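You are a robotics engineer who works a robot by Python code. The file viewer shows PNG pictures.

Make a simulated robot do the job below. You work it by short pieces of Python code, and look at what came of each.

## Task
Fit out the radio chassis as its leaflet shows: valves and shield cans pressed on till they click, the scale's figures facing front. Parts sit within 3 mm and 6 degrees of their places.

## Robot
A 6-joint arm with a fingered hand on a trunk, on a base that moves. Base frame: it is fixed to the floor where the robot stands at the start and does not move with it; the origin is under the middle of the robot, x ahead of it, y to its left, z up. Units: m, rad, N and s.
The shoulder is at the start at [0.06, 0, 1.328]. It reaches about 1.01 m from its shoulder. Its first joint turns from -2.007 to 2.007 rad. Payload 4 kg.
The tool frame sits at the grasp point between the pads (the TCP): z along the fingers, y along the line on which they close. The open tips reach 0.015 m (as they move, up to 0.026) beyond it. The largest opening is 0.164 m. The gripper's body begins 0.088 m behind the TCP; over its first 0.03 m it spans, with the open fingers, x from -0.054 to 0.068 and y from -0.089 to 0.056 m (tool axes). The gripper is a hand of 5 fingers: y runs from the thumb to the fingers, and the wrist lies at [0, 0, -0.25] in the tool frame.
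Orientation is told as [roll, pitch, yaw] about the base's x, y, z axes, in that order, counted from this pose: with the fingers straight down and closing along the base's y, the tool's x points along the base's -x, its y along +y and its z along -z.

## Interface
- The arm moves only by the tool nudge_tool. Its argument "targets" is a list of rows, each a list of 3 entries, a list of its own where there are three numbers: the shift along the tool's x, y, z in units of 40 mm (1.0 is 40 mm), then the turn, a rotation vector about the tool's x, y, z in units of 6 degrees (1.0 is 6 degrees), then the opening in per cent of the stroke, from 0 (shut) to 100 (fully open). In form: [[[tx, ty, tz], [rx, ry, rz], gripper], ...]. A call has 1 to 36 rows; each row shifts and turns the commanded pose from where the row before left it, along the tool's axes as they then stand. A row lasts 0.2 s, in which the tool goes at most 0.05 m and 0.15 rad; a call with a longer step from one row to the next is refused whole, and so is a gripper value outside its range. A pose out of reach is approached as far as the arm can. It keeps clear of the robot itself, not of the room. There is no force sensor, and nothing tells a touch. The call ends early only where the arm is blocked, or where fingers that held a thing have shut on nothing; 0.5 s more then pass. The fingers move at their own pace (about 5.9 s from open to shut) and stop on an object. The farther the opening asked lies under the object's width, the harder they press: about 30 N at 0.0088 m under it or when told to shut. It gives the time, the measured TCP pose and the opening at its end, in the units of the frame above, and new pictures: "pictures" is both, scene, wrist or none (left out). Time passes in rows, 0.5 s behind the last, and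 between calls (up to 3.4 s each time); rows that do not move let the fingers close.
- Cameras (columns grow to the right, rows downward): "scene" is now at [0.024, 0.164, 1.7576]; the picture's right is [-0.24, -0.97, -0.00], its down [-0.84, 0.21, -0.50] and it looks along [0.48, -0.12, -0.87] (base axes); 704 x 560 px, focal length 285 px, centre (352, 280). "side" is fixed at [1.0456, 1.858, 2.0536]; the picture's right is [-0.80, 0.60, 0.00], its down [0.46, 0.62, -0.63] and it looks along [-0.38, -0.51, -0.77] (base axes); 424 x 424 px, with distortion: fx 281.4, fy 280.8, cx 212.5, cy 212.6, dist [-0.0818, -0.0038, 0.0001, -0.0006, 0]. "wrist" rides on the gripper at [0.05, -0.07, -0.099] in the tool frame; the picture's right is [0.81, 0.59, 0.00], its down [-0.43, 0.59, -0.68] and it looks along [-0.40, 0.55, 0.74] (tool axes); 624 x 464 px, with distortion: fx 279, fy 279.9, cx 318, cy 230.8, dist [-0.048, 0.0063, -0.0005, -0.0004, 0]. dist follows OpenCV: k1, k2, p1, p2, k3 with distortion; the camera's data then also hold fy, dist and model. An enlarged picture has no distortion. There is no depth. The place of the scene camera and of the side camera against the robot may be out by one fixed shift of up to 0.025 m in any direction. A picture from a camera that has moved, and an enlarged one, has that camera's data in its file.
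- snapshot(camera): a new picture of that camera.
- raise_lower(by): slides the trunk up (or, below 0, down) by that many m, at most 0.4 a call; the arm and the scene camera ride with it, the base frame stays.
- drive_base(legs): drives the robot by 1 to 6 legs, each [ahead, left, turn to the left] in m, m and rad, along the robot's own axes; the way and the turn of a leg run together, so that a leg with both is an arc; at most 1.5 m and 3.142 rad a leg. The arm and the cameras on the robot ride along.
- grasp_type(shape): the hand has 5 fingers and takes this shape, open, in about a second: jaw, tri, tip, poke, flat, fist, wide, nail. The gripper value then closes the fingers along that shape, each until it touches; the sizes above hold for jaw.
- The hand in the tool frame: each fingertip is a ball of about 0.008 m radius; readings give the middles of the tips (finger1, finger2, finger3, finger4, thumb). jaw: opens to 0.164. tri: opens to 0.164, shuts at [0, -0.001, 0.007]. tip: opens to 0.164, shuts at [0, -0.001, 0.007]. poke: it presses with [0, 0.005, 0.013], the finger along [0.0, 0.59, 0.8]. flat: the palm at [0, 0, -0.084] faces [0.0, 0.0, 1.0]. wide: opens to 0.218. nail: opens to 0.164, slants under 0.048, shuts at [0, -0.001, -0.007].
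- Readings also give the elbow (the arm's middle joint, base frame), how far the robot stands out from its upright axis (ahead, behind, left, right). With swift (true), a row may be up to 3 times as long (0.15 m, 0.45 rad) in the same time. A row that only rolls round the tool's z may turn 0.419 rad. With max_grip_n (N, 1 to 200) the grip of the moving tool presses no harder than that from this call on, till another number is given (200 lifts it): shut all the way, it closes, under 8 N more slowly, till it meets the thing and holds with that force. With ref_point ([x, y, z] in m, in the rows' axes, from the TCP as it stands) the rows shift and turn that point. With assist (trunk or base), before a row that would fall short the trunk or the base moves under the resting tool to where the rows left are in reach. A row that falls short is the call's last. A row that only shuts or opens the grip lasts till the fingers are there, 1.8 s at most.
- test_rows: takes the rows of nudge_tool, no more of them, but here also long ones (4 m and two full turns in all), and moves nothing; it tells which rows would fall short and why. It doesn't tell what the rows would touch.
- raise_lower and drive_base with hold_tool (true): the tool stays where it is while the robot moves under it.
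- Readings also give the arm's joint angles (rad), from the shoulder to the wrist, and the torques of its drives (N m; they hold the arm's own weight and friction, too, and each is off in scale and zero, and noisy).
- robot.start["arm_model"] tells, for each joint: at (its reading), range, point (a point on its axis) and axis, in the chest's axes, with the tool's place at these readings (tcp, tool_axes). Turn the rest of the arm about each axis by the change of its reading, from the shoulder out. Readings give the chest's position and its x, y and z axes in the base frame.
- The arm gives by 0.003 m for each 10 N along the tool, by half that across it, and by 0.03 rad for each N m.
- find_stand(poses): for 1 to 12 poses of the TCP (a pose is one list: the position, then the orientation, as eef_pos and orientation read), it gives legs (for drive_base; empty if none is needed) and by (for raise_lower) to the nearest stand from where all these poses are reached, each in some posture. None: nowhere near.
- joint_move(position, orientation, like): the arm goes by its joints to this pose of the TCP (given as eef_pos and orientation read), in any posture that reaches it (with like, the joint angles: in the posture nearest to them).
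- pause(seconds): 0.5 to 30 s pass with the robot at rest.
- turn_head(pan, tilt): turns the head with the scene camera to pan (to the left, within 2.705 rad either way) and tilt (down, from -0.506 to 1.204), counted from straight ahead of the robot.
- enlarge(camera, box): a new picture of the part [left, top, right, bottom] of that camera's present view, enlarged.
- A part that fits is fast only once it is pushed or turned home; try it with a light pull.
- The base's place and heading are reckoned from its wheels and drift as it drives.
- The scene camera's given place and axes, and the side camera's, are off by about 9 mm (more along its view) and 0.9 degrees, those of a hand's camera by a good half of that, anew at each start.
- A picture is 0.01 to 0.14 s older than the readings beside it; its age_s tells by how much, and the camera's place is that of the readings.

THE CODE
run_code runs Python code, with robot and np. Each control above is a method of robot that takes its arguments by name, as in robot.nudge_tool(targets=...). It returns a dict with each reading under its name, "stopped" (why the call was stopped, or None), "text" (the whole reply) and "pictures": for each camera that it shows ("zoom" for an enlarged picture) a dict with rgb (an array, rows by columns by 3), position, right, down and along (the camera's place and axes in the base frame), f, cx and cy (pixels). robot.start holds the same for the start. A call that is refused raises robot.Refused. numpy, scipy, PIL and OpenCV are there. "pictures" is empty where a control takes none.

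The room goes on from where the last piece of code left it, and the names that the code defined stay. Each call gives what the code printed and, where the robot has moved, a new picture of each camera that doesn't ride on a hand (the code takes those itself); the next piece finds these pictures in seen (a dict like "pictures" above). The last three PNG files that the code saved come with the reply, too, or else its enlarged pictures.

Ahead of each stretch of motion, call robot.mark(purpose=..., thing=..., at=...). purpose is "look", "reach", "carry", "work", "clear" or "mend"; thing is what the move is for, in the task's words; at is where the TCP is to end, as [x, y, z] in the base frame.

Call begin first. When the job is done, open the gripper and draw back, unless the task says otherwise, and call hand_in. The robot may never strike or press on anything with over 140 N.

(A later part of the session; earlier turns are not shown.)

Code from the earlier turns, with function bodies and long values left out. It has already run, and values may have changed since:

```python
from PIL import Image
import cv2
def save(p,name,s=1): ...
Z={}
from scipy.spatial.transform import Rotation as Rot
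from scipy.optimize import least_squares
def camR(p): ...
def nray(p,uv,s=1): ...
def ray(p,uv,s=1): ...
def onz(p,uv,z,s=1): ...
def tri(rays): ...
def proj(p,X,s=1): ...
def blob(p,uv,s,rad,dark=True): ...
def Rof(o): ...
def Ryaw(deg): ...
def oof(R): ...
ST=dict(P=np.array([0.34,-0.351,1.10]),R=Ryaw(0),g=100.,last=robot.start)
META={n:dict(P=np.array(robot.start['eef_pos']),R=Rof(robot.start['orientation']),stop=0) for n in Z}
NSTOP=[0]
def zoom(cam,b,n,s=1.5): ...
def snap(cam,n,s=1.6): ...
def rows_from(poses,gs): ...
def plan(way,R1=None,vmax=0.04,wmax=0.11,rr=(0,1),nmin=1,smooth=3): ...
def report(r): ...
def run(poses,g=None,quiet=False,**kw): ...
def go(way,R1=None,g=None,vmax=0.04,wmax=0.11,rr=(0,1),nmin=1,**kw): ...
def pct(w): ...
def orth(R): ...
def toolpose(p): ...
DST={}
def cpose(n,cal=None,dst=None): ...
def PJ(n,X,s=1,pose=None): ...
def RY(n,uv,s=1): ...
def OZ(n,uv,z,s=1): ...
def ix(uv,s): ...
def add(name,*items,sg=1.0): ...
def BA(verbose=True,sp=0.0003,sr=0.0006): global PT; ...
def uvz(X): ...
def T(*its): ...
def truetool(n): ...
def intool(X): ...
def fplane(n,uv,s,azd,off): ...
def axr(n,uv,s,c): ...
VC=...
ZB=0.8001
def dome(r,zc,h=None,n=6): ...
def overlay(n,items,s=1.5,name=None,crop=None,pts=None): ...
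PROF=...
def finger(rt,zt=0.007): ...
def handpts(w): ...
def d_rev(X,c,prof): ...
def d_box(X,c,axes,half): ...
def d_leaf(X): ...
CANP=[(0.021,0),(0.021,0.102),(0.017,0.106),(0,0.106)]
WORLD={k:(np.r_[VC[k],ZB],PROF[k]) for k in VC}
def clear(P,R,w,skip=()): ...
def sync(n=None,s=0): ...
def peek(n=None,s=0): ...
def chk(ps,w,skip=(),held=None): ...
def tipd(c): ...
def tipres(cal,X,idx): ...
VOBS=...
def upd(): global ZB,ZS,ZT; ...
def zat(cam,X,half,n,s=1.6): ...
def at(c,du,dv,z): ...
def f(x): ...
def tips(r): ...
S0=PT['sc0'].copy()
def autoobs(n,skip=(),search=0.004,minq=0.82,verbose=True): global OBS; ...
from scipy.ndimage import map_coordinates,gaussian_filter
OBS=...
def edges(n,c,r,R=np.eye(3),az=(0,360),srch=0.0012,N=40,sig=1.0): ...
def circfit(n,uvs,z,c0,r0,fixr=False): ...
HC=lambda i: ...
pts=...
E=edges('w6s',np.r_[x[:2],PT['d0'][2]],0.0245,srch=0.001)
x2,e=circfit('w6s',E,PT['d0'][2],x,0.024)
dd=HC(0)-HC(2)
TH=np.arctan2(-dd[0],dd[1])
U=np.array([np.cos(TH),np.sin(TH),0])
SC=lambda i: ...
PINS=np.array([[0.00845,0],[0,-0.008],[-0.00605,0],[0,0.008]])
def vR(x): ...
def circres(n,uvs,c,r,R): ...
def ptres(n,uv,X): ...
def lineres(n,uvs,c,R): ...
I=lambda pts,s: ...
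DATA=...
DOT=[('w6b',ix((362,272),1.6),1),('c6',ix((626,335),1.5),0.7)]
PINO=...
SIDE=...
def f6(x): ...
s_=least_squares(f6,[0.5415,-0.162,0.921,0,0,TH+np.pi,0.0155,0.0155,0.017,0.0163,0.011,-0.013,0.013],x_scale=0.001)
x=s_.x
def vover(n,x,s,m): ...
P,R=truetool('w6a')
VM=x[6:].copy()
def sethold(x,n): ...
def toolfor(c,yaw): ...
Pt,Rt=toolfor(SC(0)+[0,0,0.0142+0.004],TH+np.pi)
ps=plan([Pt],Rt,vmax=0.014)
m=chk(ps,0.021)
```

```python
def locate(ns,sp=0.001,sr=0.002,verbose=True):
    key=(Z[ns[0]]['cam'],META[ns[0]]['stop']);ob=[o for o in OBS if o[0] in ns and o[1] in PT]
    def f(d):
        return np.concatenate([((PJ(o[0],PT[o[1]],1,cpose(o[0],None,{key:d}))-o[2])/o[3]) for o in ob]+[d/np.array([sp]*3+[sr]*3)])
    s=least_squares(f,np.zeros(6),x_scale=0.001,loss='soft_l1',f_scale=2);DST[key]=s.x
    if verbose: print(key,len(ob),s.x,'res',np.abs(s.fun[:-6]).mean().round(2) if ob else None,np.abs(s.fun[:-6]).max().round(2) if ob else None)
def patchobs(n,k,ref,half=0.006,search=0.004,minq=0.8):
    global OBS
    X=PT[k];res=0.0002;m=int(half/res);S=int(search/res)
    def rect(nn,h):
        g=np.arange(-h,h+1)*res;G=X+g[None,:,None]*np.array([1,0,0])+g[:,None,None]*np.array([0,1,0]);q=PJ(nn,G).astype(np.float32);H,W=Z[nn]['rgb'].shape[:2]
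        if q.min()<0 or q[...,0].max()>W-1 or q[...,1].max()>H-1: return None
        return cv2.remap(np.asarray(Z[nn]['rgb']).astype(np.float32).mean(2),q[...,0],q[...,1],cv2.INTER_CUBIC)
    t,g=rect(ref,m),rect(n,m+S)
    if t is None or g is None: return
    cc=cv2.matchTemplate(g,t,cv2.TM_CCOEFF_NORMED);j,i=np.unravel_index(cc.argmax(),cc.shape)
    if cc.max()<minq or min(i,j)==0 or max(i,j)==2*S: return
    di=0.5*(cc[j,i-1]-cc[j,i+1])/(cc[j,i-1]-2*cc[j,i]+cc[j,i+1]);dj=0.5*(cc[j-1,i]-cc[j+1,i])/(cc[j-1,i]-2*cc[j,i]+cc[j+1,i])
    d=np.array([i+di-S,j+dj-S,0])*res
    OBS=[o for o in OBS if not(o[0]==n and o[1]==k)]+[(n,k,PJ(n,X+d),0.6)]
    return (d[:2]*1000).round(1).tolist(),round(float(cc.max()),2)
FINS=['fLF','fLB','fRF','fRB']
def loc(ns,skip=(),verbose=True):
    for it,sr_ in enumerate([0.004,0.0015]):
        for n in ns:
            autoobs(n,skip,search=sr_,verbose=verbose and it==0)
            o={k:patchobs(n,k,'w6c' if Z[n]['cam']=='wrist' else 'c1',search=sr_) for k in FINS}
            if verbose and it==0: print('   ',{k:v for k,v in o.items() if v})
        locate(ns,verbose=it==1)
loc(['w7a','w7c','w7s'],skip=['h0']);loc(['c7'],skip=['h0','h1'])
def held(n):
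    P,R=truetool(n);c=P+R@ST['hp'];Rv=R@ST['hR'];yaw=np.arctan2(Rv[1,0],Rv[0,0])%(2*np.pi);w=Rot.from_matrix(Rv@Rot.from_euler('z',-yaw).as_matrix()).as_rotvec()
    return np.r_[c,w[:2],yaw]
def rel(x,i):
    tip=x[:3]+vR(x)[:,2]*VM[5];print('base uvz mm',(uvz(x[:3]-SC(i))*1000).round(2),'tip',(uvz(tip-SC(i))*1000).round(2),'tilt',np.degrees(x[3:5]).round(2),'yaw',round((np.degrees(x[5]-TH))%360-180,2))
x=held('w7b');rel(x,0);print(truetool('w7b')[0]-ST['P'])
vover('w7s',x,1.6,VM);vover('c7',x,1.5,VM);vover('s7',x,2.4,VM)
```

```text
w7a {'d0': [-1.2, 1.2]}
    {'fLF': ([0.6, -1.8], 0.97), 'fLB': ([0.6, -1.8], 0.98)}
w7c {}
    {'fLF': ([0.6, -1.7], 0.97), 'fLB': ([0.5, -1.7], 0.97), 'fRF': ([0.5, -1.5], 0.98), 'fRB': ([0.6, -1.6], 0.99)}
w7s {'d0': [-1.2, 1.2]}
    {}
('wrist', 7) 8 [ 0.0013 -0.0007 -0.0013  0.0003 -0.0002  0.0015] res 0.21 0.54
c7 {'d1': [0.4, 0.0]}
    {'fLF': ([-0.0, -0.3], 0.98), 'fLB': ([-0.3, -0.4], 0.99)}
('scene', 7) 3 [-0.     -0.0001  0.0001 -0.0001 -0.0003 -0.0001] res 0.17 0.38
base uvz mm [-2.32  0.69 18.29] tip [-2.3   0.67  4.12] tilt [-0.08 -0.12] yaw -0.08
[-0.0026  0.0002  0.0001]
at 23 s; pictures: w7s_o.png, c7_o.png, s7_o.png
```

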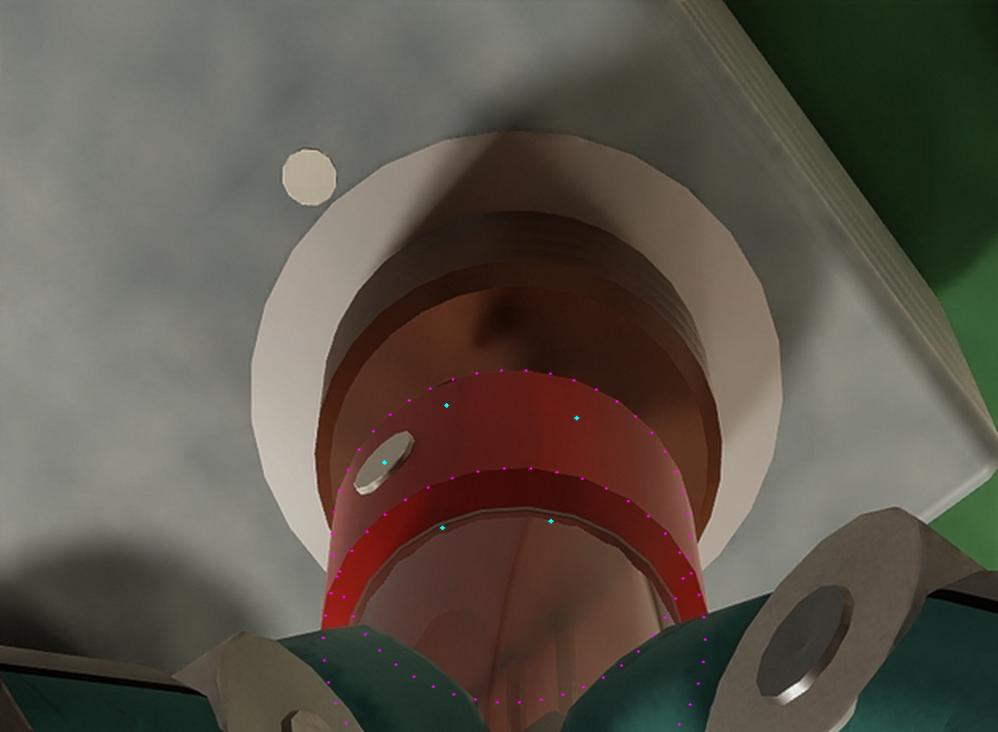

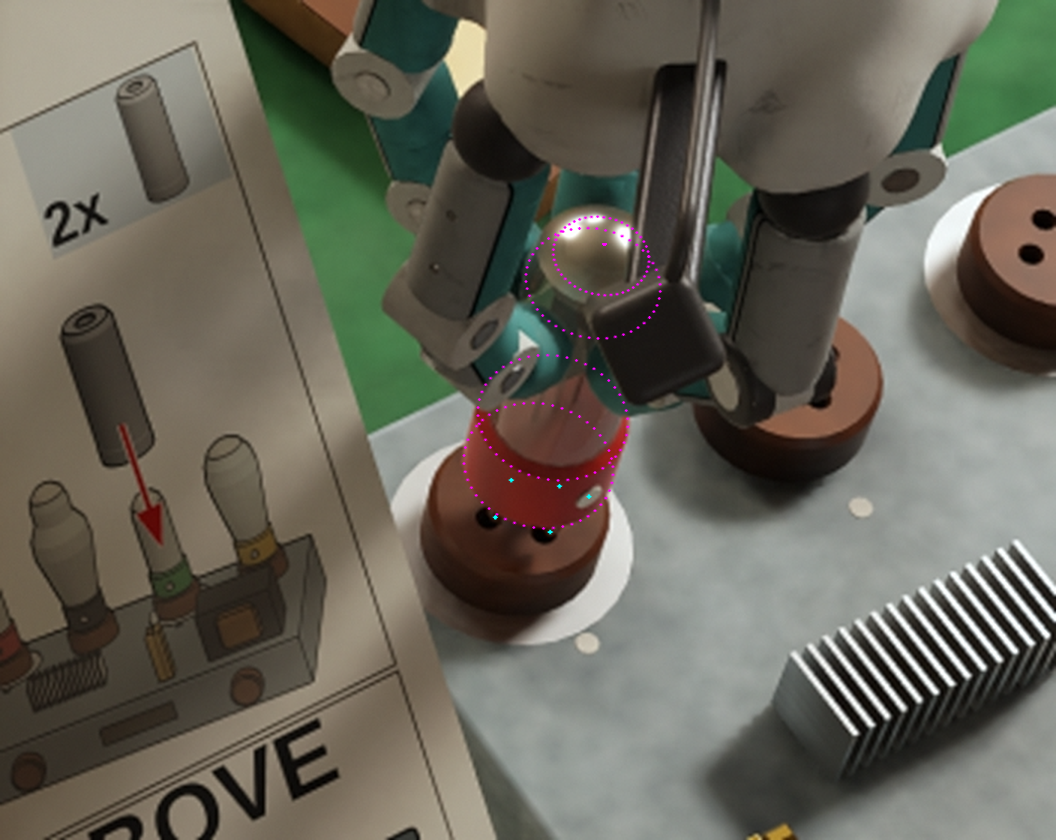

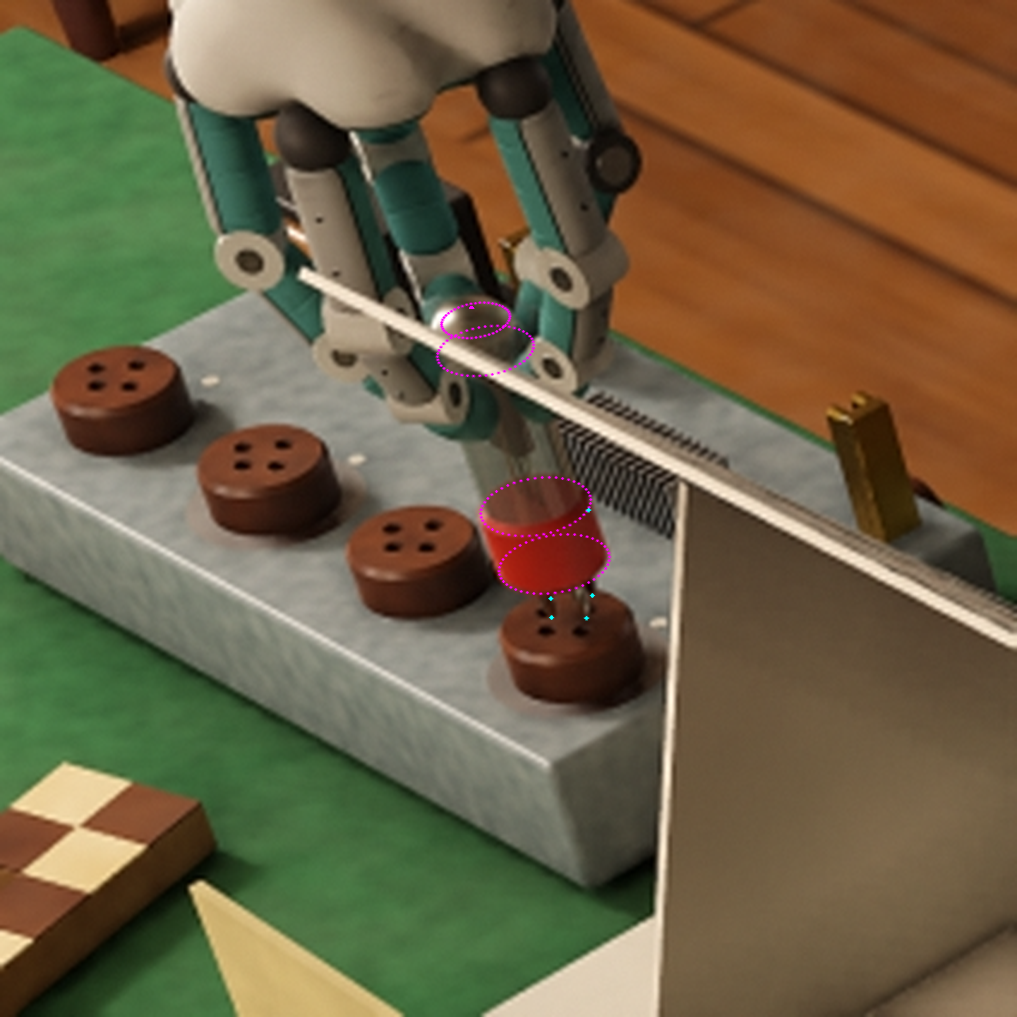

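```python
def look(i,skip,show=True):
    k=NSTOP[0];ns=[f'w{k}a',f'w{k}c',f'w{k}d',f'w{k}s']
    for n,b in zip(ns,[[170,40,440,240],[0,20,300,245],[324,20,624,245],[255,85,382,180]]): zoom('wrist',b,n,0)
    zoom('wrist',[265,115,372,195],f'w{k}b',0)
    loc(ns,skip=skip,verbose=False)
    zat('scene',SC(i)+[0,0,0.03],24,f'c{k}',0);loc([f'c{k}'],skip=skip,verbose=False)
    zat('side',SC(i)+[0,0,0.035],18,f's{k}',0)
    x=held(ns[0]);rel(x,i);P,R=truetool(ns[0]);print('  tool',P,'err mm',((P-ST['P'])*1000).round(2),'deg',np.degrees(Rot.from_matrix(R@ST['R'].T).as_rotvec()).round(2))
    if show: vover(f'w{k}s',x,1.6,VM);vover(f'c{k}',x,1.5,VM);vover(f's{k}',x,2.4,VM)
    return x
def resync(n=None): ST['P'],ST['R']=truetool(n or f'w{NSTOP[0]}a')
resync()
d=SC(0)+[0,0,0.0142+0.0006]-x[:3]
r=run([(ST['P']+d*[1,1,0.3],ST['R']),(ST['P']+d,ST['R'])]);tips(r)
x=look(0,['h0'])
```

```text
t 23.6 stopped None pos [0.5379, -0.1607, 0.9197] cmd [ 0.5381 -0.1614  0.918 ] ori(deg) [ -0.52   0.92 -80.04] cmd [ -0.47   1.05 -80.03] w 0.0207
  tq [0.48, -20.79, 0.11, -4.87, 0.02, -0.07, -0.02] q [0.333, 0.89, 0.0, 1.812, 0.024, 0.454, -0.531] chest [0.003, -0.0002, 1.3267]
  tips r [16.7 17.3 17.7 17.8 17.3] z [6.2 6.3 6.4 5.6 6.4]
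('wrist', 8) 9 [ 0.0011 -0.0004  0.0001 -0.0004  0.0008  0.0008] res 0.32 1.03
('scene', 8) 3 [-0.     -0.0001  0.0001 -0.0001 -0.0004 -0.0001] res 0.16 0.31
base uvz mm [ 0.11  0.07 14.78] tip [0.17 0.02 0.61] tilt [-0.13 -0.27] yaw -0.04
  tool [ 0.538  -0.1613  0.918 ] err mm [-0.09  0.15 -0.02] deg [-0.05 -0.15  0.04]
at 24 s; pictures: scene, side, w8s_o.png, c8_o.png, s8_o.png
```

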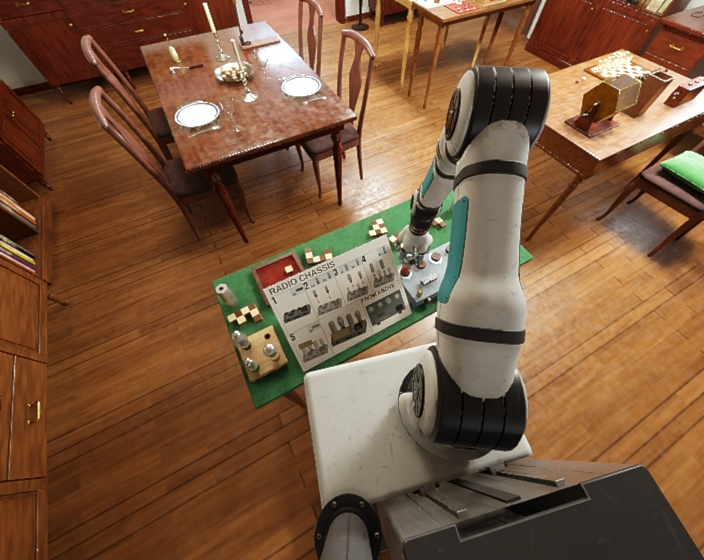

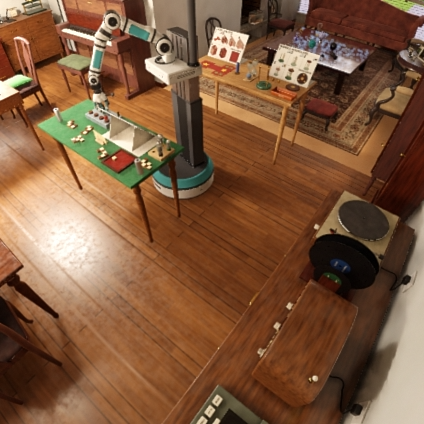

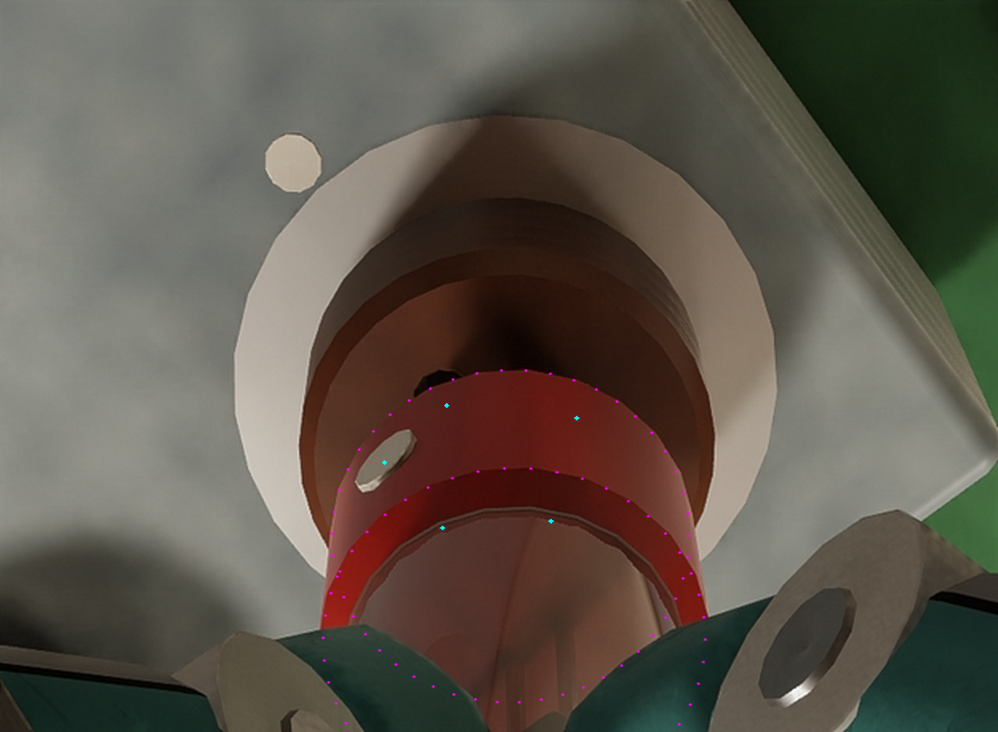

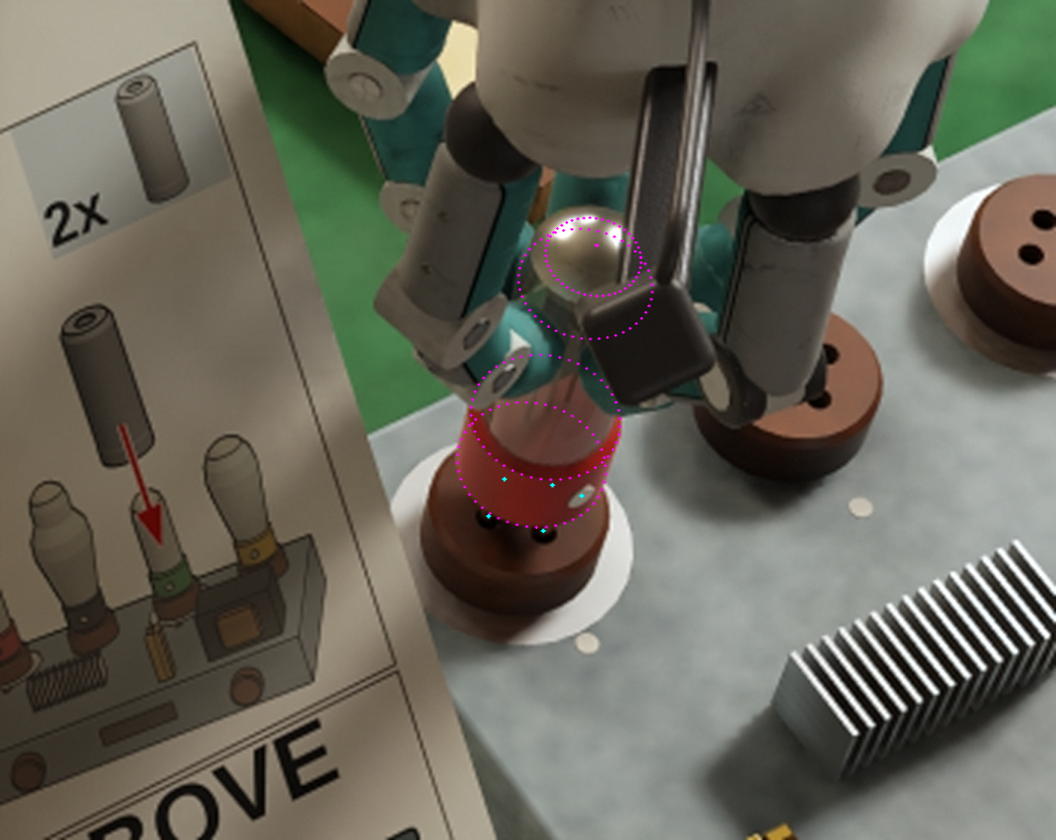

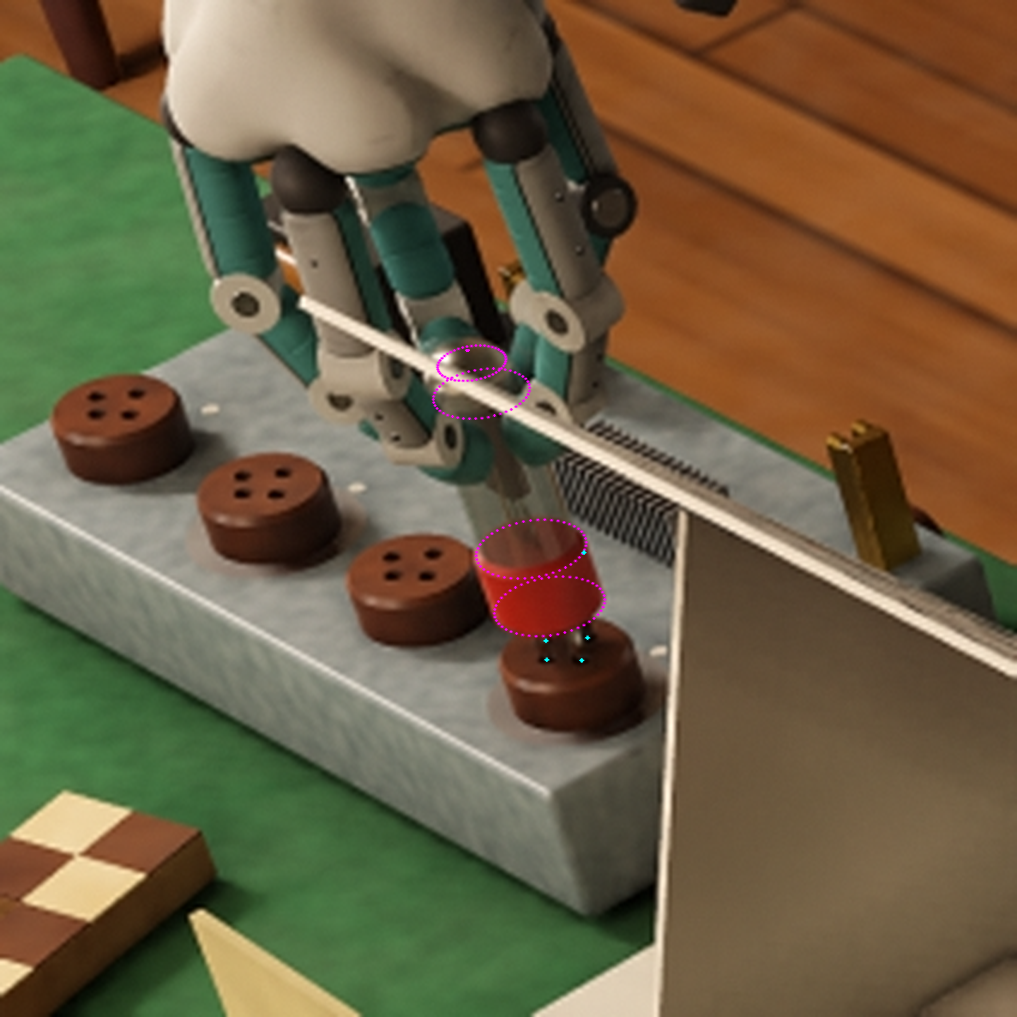

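```python
DZ=np.array([0,0,1.])
def line(d,n): return [(ST['P']+np.array(d)*(k+1)/n,ST['R']) for k in range(n)]
robot.mark(purpose='work',thing='red valve',at=(ST['P']-DZ*0.015).tolist())
r=run(line(-DZ*0.0175,6));tips(r)
x=look(0,['h0'])
```

```text
t 25.2 stopped None pos [0.5382, -0.1621, 0.9077] cmd [ 0.5381 -0.1614  0.9005] ori(deg) [ -0.46   0.92 -80.04] cmd [ -0.47   1.05 -80.03] w 0.0214
  tq [0.49, -17.62, -0.19, -5.39, -0.17, -1.5, -0.02] q [0.335, 0.925, 0.0, 1.792, 0.024, 0.438, -0.532] chest [0.0002, 0.0015, 1.3277]
  tips r [17.5 17.3 17.7 17.8 17.3] z [6.4 6.3 6.4 5.6 6.4]
('wrist', 9) 8 [ 0.0006  0.0006 -0.0004 -0.0013  0.0004  0.001 ] res 0.4 1.2
('scene', 9) 6 [-0.0001 -0.0002 -0.0001 -0.0001 -0.0002 -0.0003] res 0.45 2.11
base uvz mm [-0.26  0.19  1.9 ] tip [ -0.22   0.14 -12.27] tilt [-0.16 -0.21] yaw -0.08
  tool [ 0.5377 -0.1612  0.9051] err mm [-0.41  0.22  4.6 ] deg [-0.09 -0.09  0.  ]
at 25 s; pictures: scene, side, w9s_o.png, c9_o.png, s9_o.png
```

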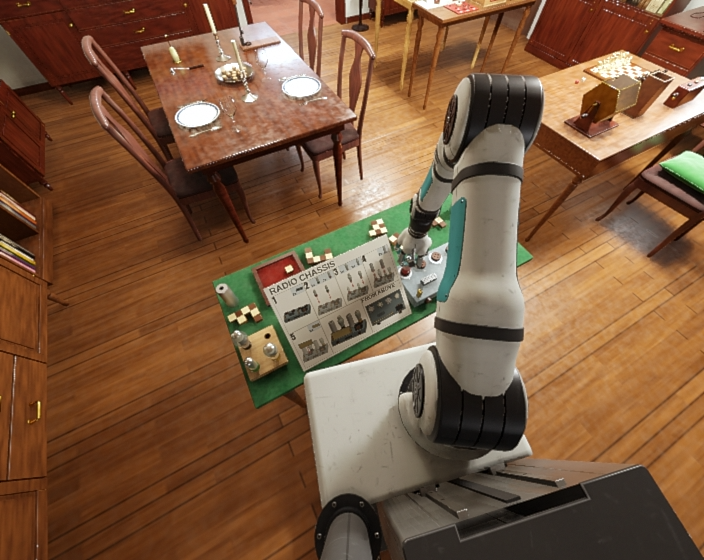

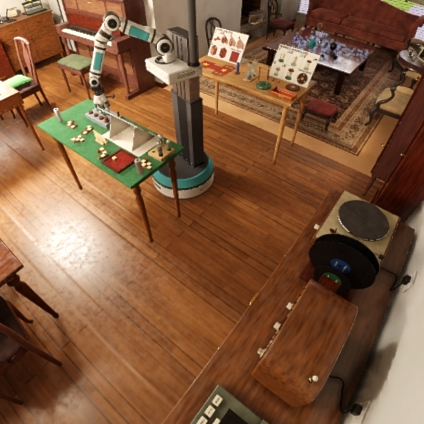

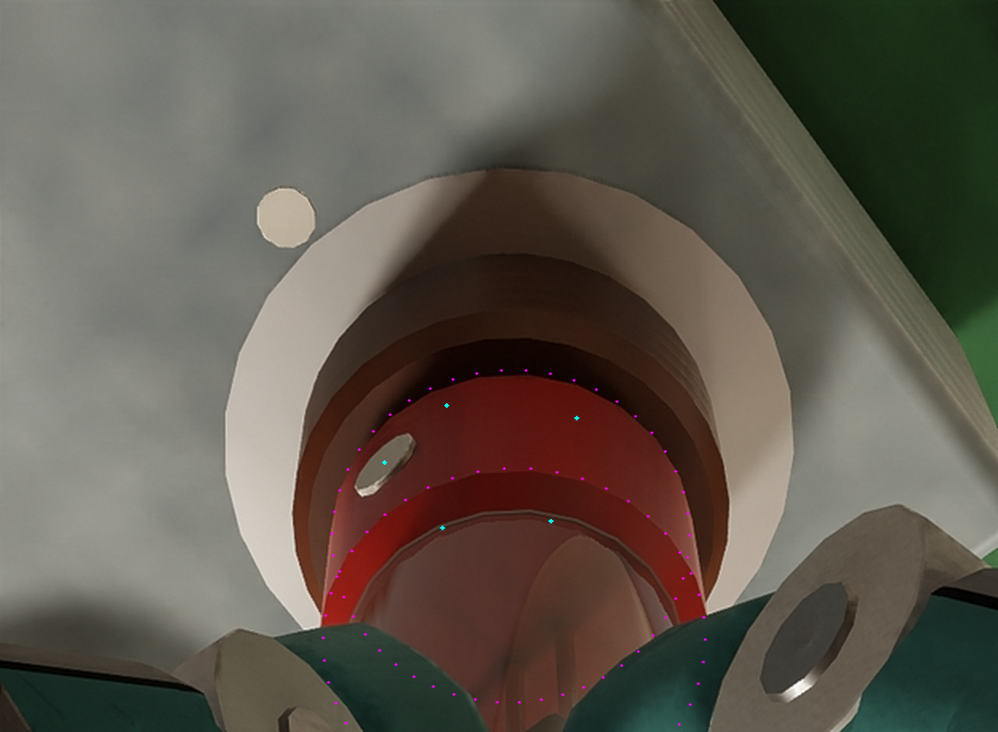

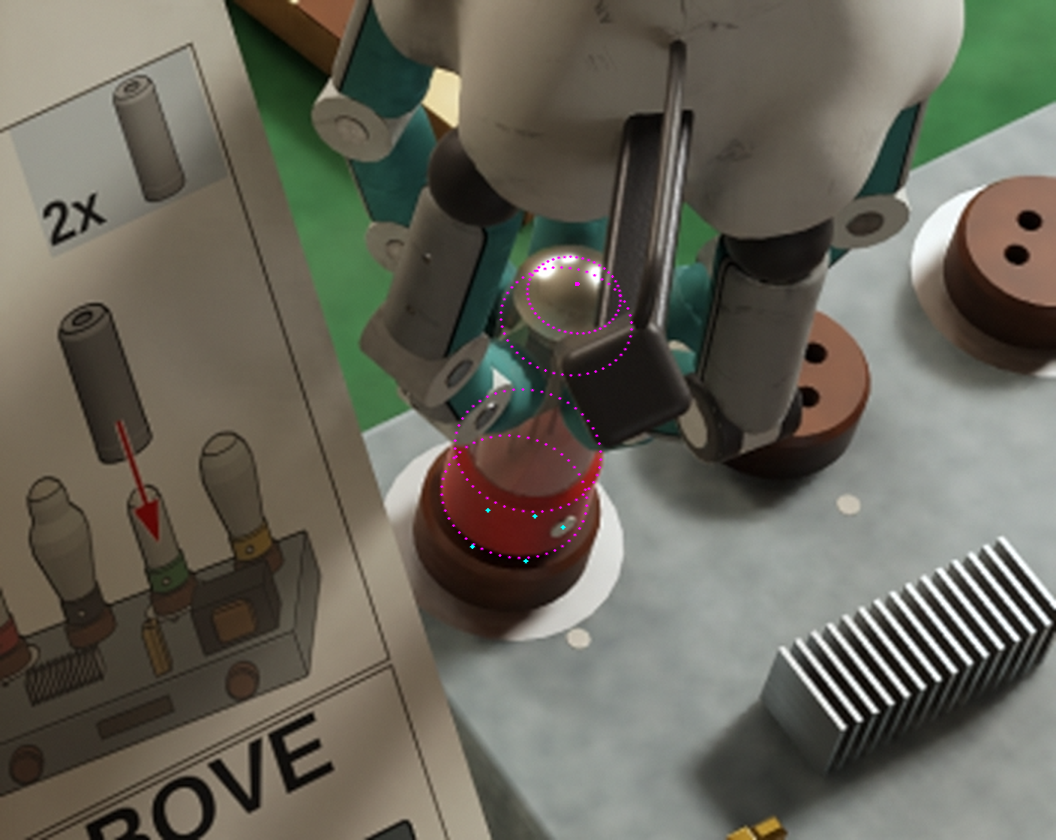

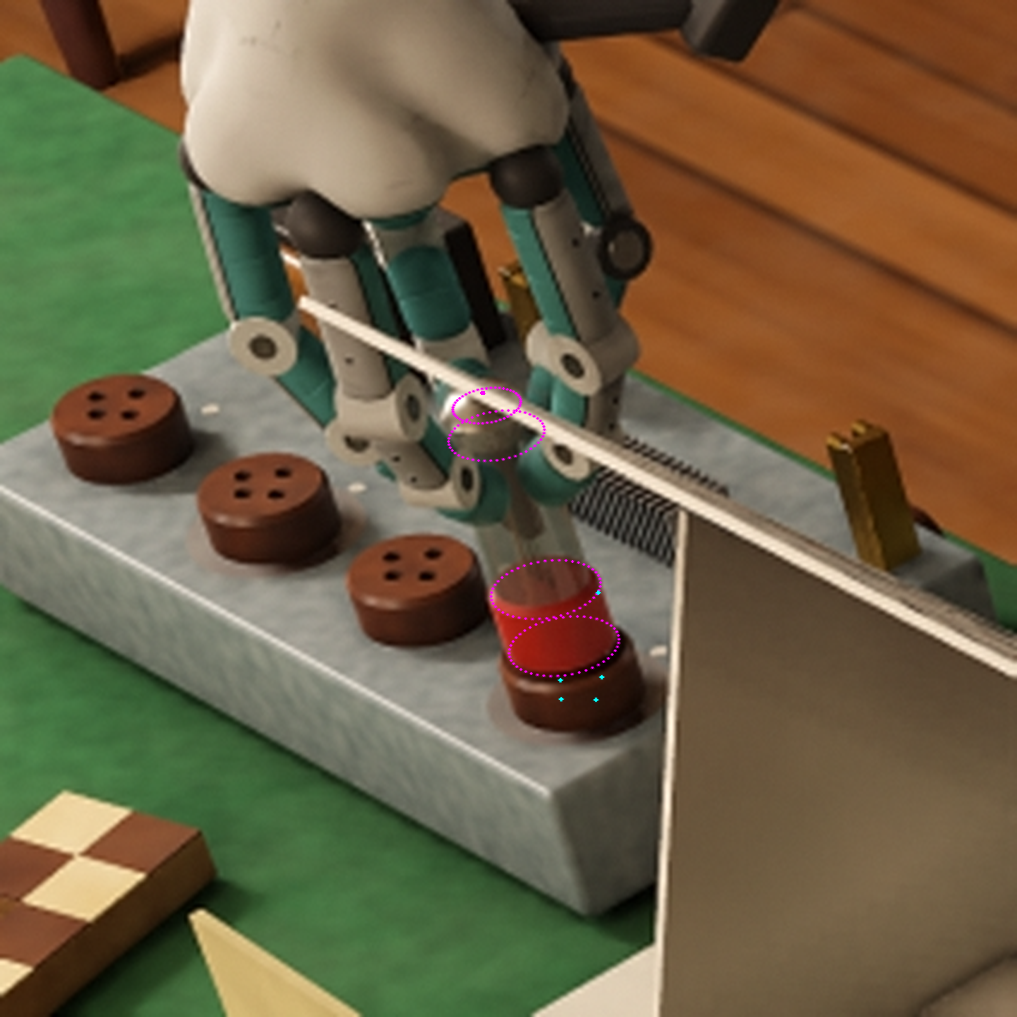

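```python
def ER(): 
    e=ST['P']-[0.06,0,0];e[2]=0;return e/np.linalg.norm(e)
r=run(line(-DZ*0.0045-ER()*0.0012,2));tips(r)
x=look(0,['h0'],show=False);k=NSTOP[0]
vover(f'w{k}s',x,1.6,VM)
def side_by(ns,box,s,name):
    ims=[Image.fromarray(np.asarray(Z[n]['rgb']).astype(np.uint8)).crop(box) for n in ns];w,h=ims[0].size
    out=Image.new('RGB',(int(w*s)*len(ims),int(h*s)))
    for i,im in enumerate(ims): out.paste(im.resize((int(w*s),int(h*s)),Image.BICUBIC),(i*int(w*s),0))
    out.save(name)
side_by(['s9',f's{k}'],(185,215,285,315),5,'cmp_s.png')
side_by(['c9',f'c{k}'],(255,270,425,440),3,'cmp_c.png')
```

```text
t 25.9 stopped None pos [0.5382, -0.1621, 0.9072] cmd [ 0.537 -0.161  0.896] ori(deg) [ -0.29   0.8  -79.93] cmd [ -0.47   1.05 -80.03] w 0.0214
  tq [0.25, -11.48, -0.28, -3.18, -0.12, -1.91, 0.02] q [0.333, 0.927, 0.0, 1.791, 0.024, 0.435, -0.531] chest [-0.0001, 0.0006, 1.3284]
  tips r [17.2 16.1 17.7 17.4 17.3] z [6.2 5.8 6.4 5.3 6.4]
('wrist', 10) 8 [ 0.0008 -0.0022  0.0001  0.0003  0.0009  0.0008] res 0.41 1.2
('scene', 10) 4 [ 0.      0.     -0.0001 -0.0003 -0.0003 -0.0013] res 0.35 0.94
base uvz mm [-0.2   0.12  1.63] tip [ -0.12   0.05 -12.54] tilt [-0.2 -0.4] yaw -0.11
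  tool [ 0.5376 -0.1612  0.9049] err mm [ 0.58 -0.18  8.82] deg [-0.12 -0.28 -0.03]
at 26 s; pictures: scene, side, w10s_o.png, cmp_s.png, cmp_c.png
```

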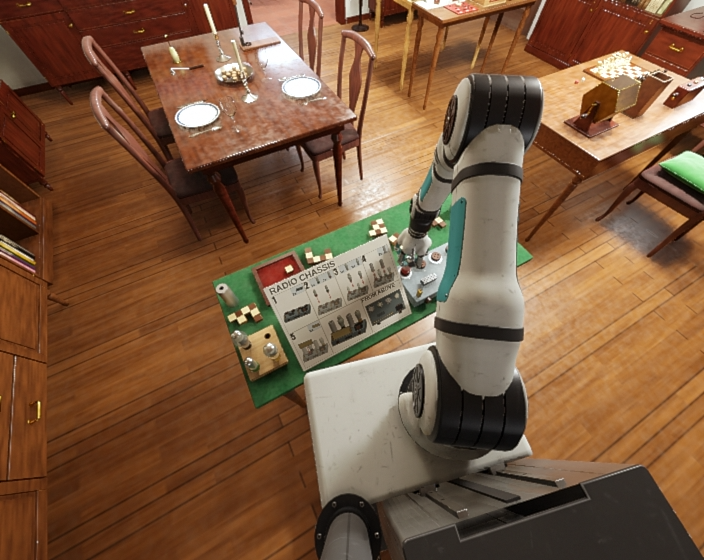

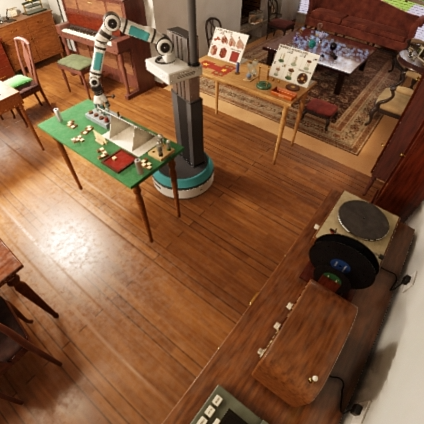

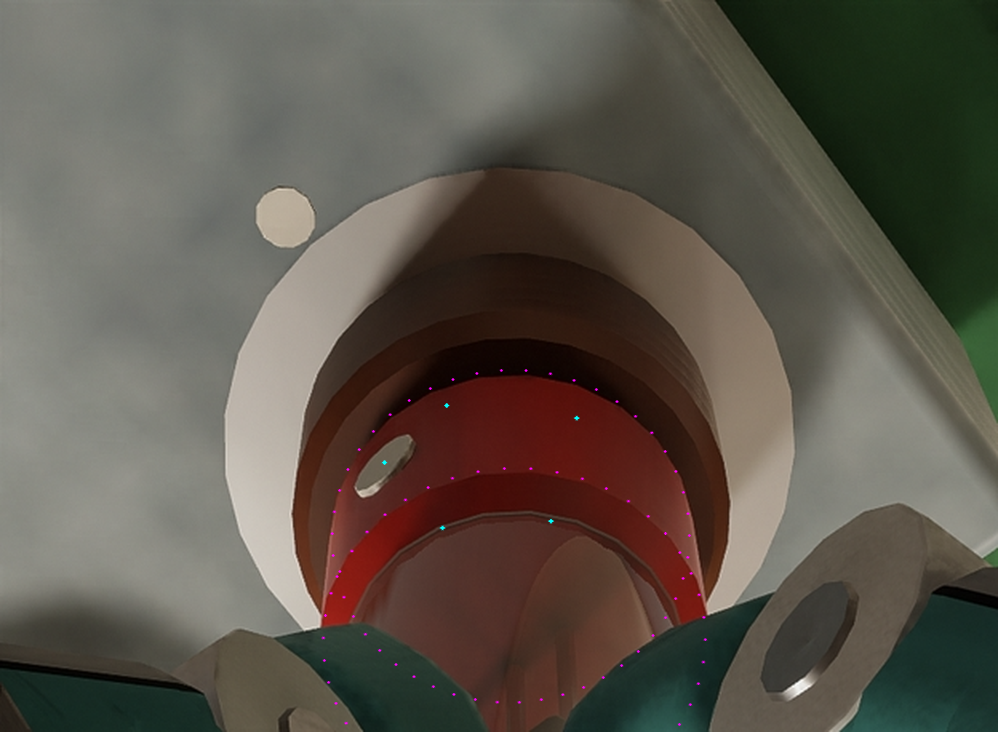

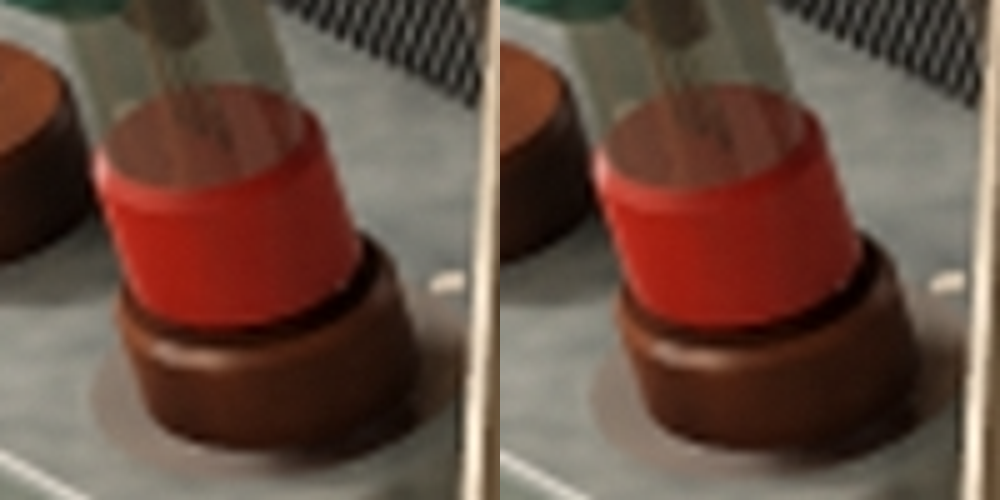

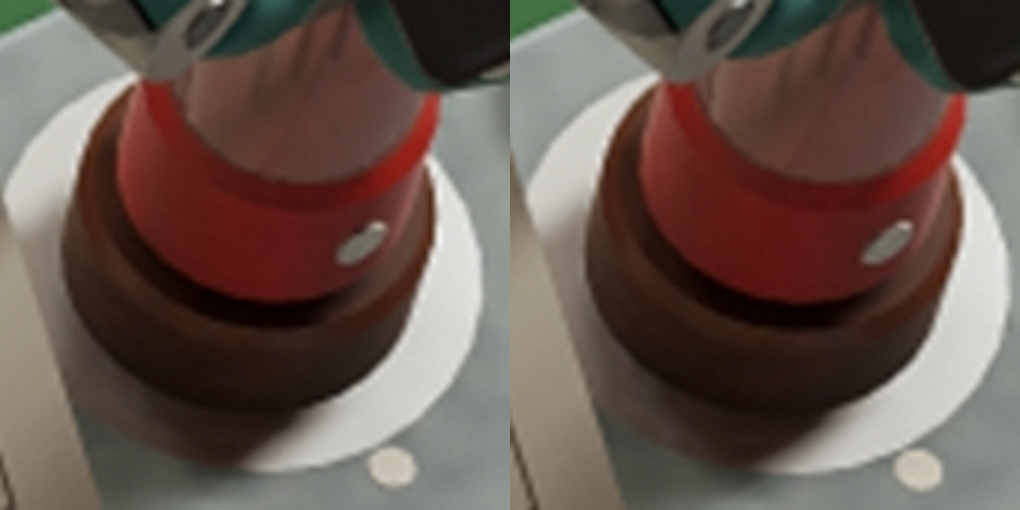

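```python
print(r['text'])
robot.mark(purpose='work',thing='red valve',at=(ST['P']+DZ*0.011).tolist())
r=run(line(DZ*0.0115+ER()*0.0010,3));tips(r)
x=look(0,['h0'],show=False);k=NSTOP[0]
vover(f'w{k}s',x,1.6,VM)
side_by(['s10',f's{k}'],(185,215,285,315),5,'cmp_s.png')
```

```text
time: 25.9
eef_pos: [0.5382, -0.1621, 0.9072]
orientation: [-0.005, 0.014, -1.395]
grip_width: 0.0214
shape: jaw
fingertips: [[0.0164, -0.0052, 0.0062], [0.0098, 0.0128, 0.0058], [-0.0102, 0.0145, 0.0064], [-0.0163, -0.0062, 0.0053], [-0.0007, -0.0173, 0.0064]]
joint angles: [0.333, 0.927, 0.0, 1.791, 0.024, 0.435, -0.531]
joint torques: [0.25, -11.48, -0.28, -3.18, -0.12, -1.91, 0.02]
elbow: [0.35, -0.0996, 1.5097]
joints allow a turn about the tool's z of: [3.491, -2.443]
trunk travel left (down, up): [-0.856, 0.134]
robot x, y, heading: [0.0002, 0.0026, 0.003]
stands out: [0.597, 0.308, 0.308, 0.308]
chest position: [-0.0001, 0.0006, 1.3284]
chest axes: [[1.0, 0.0, 0.0], [0.0, 1.0, -0.0009], [0.0, 0.0009, 1.0]]
head pan, tilt: [-0.244, 1.049]
t 26.8 stopped None pos [0.5381, -0.1622, 0.9082] cmd [ 0.5379 -0.1613  0.9075] ori(deg) [ -0.57   0.97 -80.16] cmd [ -0.47   1.05 -80.03] w 0.021
  tq [0.94, -22.64, -0.36, -7.14, -0.23, -0.62, 0.0] q [0.335, 0.918, 0.0, 1.798, 0.026, 0.442, -0.529] chest [0.0029, 0.0007, 1.3274]
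  tips r [17.2 17.7 17.7 17.3 17.3] z [6.2 6.5 6.4 6.3 6.4]
('wrist', 11) 9 [ 0.0003 -0.0009 -0.     -0.      0.0001  0.0013] res 0.29 0.94
('scene', 11) 6 [-0.0002 -0.0003  0.     -0.0002 -0.0003 -0.    ] res 0.58 1.97
base uvz mm [-0.55  0.29  2.44] tip [ -0.55   0.25 -11.73] tilt [-0.15 -0.04] yaw -0.28
  tool [ 0.5376 -0.1612  0.9057] err mm [-0.32  0.16 -1.86] deg [-0.07  0.08 -0.2 ]
at 27 s; pictures: scene, side, w11s_o.png, cmp_s.png
```

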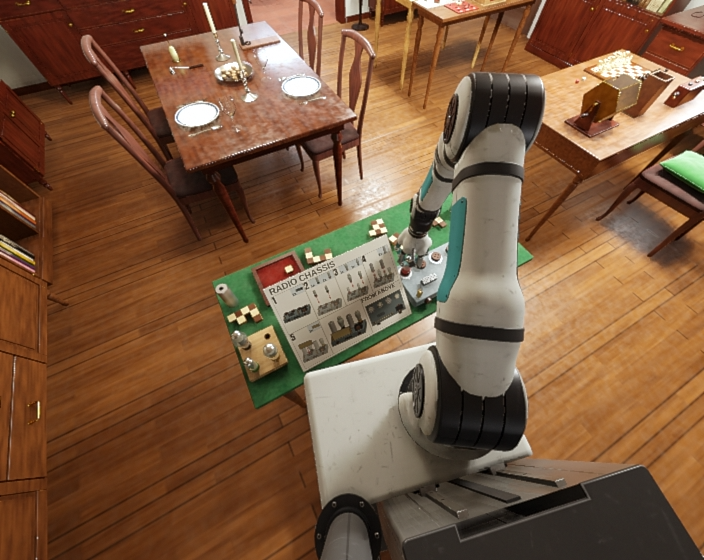

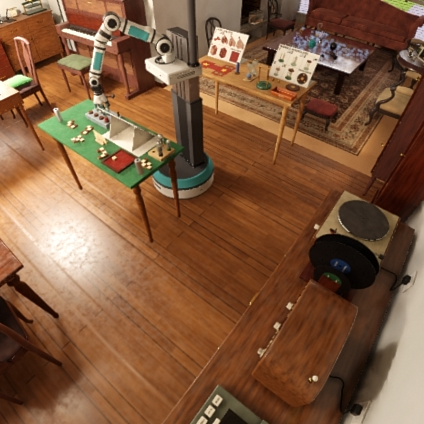

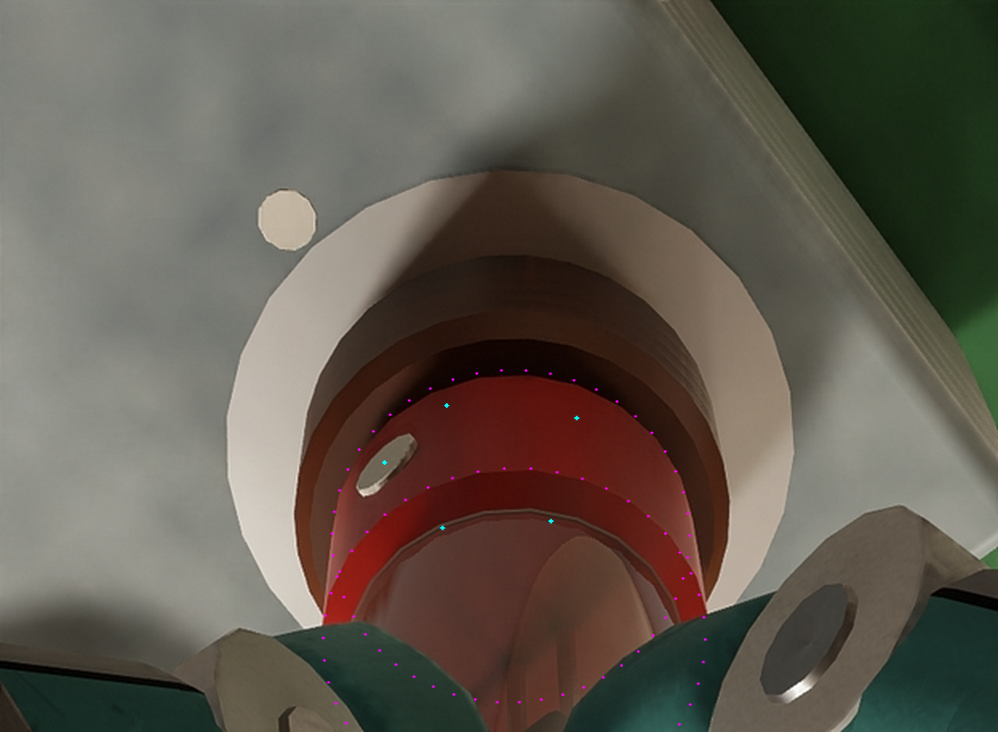

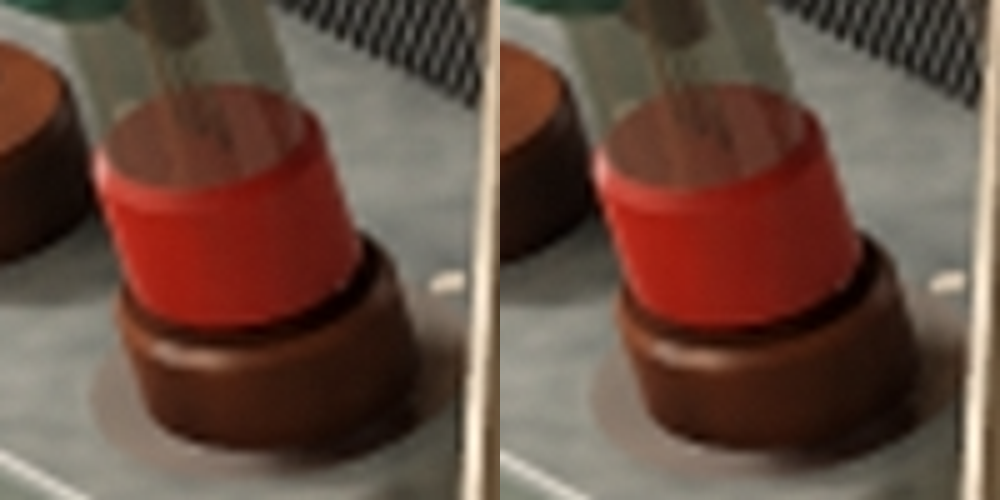

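```python
WORLD['red']=(SC(0)-[0,0,0.0005],PROF['red'])
for k in ['black','green','yellow']:
    X,e=T(*VOBS[k]);VC[k]=X[:2];WORLD[k]=(np.r_[VC[k],ZB],PROF[k])
for k in('canL','canR'): WORLD[k]=(np.r_[PT[k][:2],ZT],CANP)
DOTA={}
for k,uv in dict(black=(454,350),yellow=(742,552),green=(459,681),red=(686,267)).items():
    d=OZ('v0',uv,ZB+0.0122,1.5)[:2]-VC[k];DOTA[k]=np.degrees(np.arctan2(d[1],d[0]))%360;print(k,VC[k],DOTA[k],np.linalg.norm(d))
for y in range(-135,-40,6):
    y2=y+195-DOTA['green']
    print(y,clear(np.r_[VC['green'],ZB+0.071],Ryaw(y),0.036,['green']),'| socket',round(y2),clear(SC(2)+[0,0,0.069],Ryaw(y2),0.034))
```

```text
black [0.4038 0.4294] 262.1774154219264 0.01628967887613258
yellow [0.3448 0.3404] 173.79080396184938 0.016816009111110263
green [0.3263 0.4087] 149.36185192780678 0.016713178315012026
red [0.4214 0.3616] 227.68959908817013 0.016320260790901073
-135 {'leaf': (71.7, 'f3.0'), 'black': (12.8, 'f2.0'), 'yellow': (-3.9, 'f3.1')} | socket -89 {'leaf': (131.1, 'f1.0')}
-129 {'leaf': (69.7, 'f3.0'), 'black': (8.0, 'f2.0'), 'yellow': (-4.7, 'f3.1')} | socket -83 {'leaf': (132.3, 'f1.0')}
-123 {'leaf': (68.5, 'f3.0'), 'black': (4.1, 'f2.0'), 'yellow': (-4.0, 'f3.1')} | socket -77 {'leaf': (134.2, 'f1.0')}
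-117 {'leaf': (68.1, 'f3.0'), 'black': (1.5, 'f2.0'), 'yellow': (-2.0, 'f3.1')} | socket -71 {'leaf': (136.8, 'f1.0')}
-111 {'leaf': (68.5, 'f3.0'), 'black': (0.6, 'f2.0'), 'yellow': (1.0, 'f3.1')} | socket -65 {'leaf': (139.9, 'f1.0')}
-105 {'leaf': (69.8, 'f3.0'), 'black': (1.5, 'f2.0'), 'yellow': (4.7, 'f3.1')} | socket -59 {'leaf': (142.2, 'f2.0')}
-99 {'leaf': (71.8, 'f3.0'), 'black': (4.1, 'f2.0'), 'yellow': (8.9, 'f3.1')} | socket -53 {'leaf': (138.7, 'f2.0')}
-93 {'leaf': (74.7, 'f3.0'), 'black': (8.0, 'f2.0'), 'yellow': (13.5, 'f3.1')} | socket -47 {'leaf': (135.8, 'f2.0')}
-87 {'leaf': (78.2, 'f3.0'), 'black': (12.8, 'f2.0'), 'yellow': (9.3, 'f4.1')} | socket -41 {'leaf': (133.4, 'f2.0')}
-81 {'leaf': (81.4, 'f4.1'), 'yellow': (5.0, 'f4.1')} | socket -35 {'leaf': (131.8, 'f2.0')}
-75 {'leaf': (77.6, 'f4.0'), 'yellow': (1.3, 'f4.1')} | socket -29 {'leaf': (130.8, 'f2.0')}
-69 {'leaf': (74.3, 'f4.0'), 'yellow': (-1.8, 'f4.1')} | socket -23 {'leaf': (130.6, 'f2.0')}
-63 {'leaf': (71.7, 'f4.0'), 'black': (12.8, 'f3.0'), 'yellow': (-3.9, 'f4.1')} | socket -17 {'leaf': (131.1, 'f2.0')}
-57 {'leaf': (69.7, 'f4.0'), 'black': (8.0, 'f3.0'), 'yellow': (-4.7, 'f4.1')} | socket -11 {'leaf': (132.3, 'f2.0')}
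-51 {'leaf': (68.5, 'f4.0'), 'black': (4.1, 'f3.0'), 'yellow': (-4.0, 'f4.1')} | socket -5 {'leaf': (134.2, 'f2.0')}
-45 {'leaf': (68.1, 'f4.0'), 'black': (1.5, 'f3.0'), 'yellow': (-2.0, 'f4.1')} | socket 1 {'leaf': (136.8, 'f2.0')}
at 27 s; pictures: none, as the robot has not moved
```

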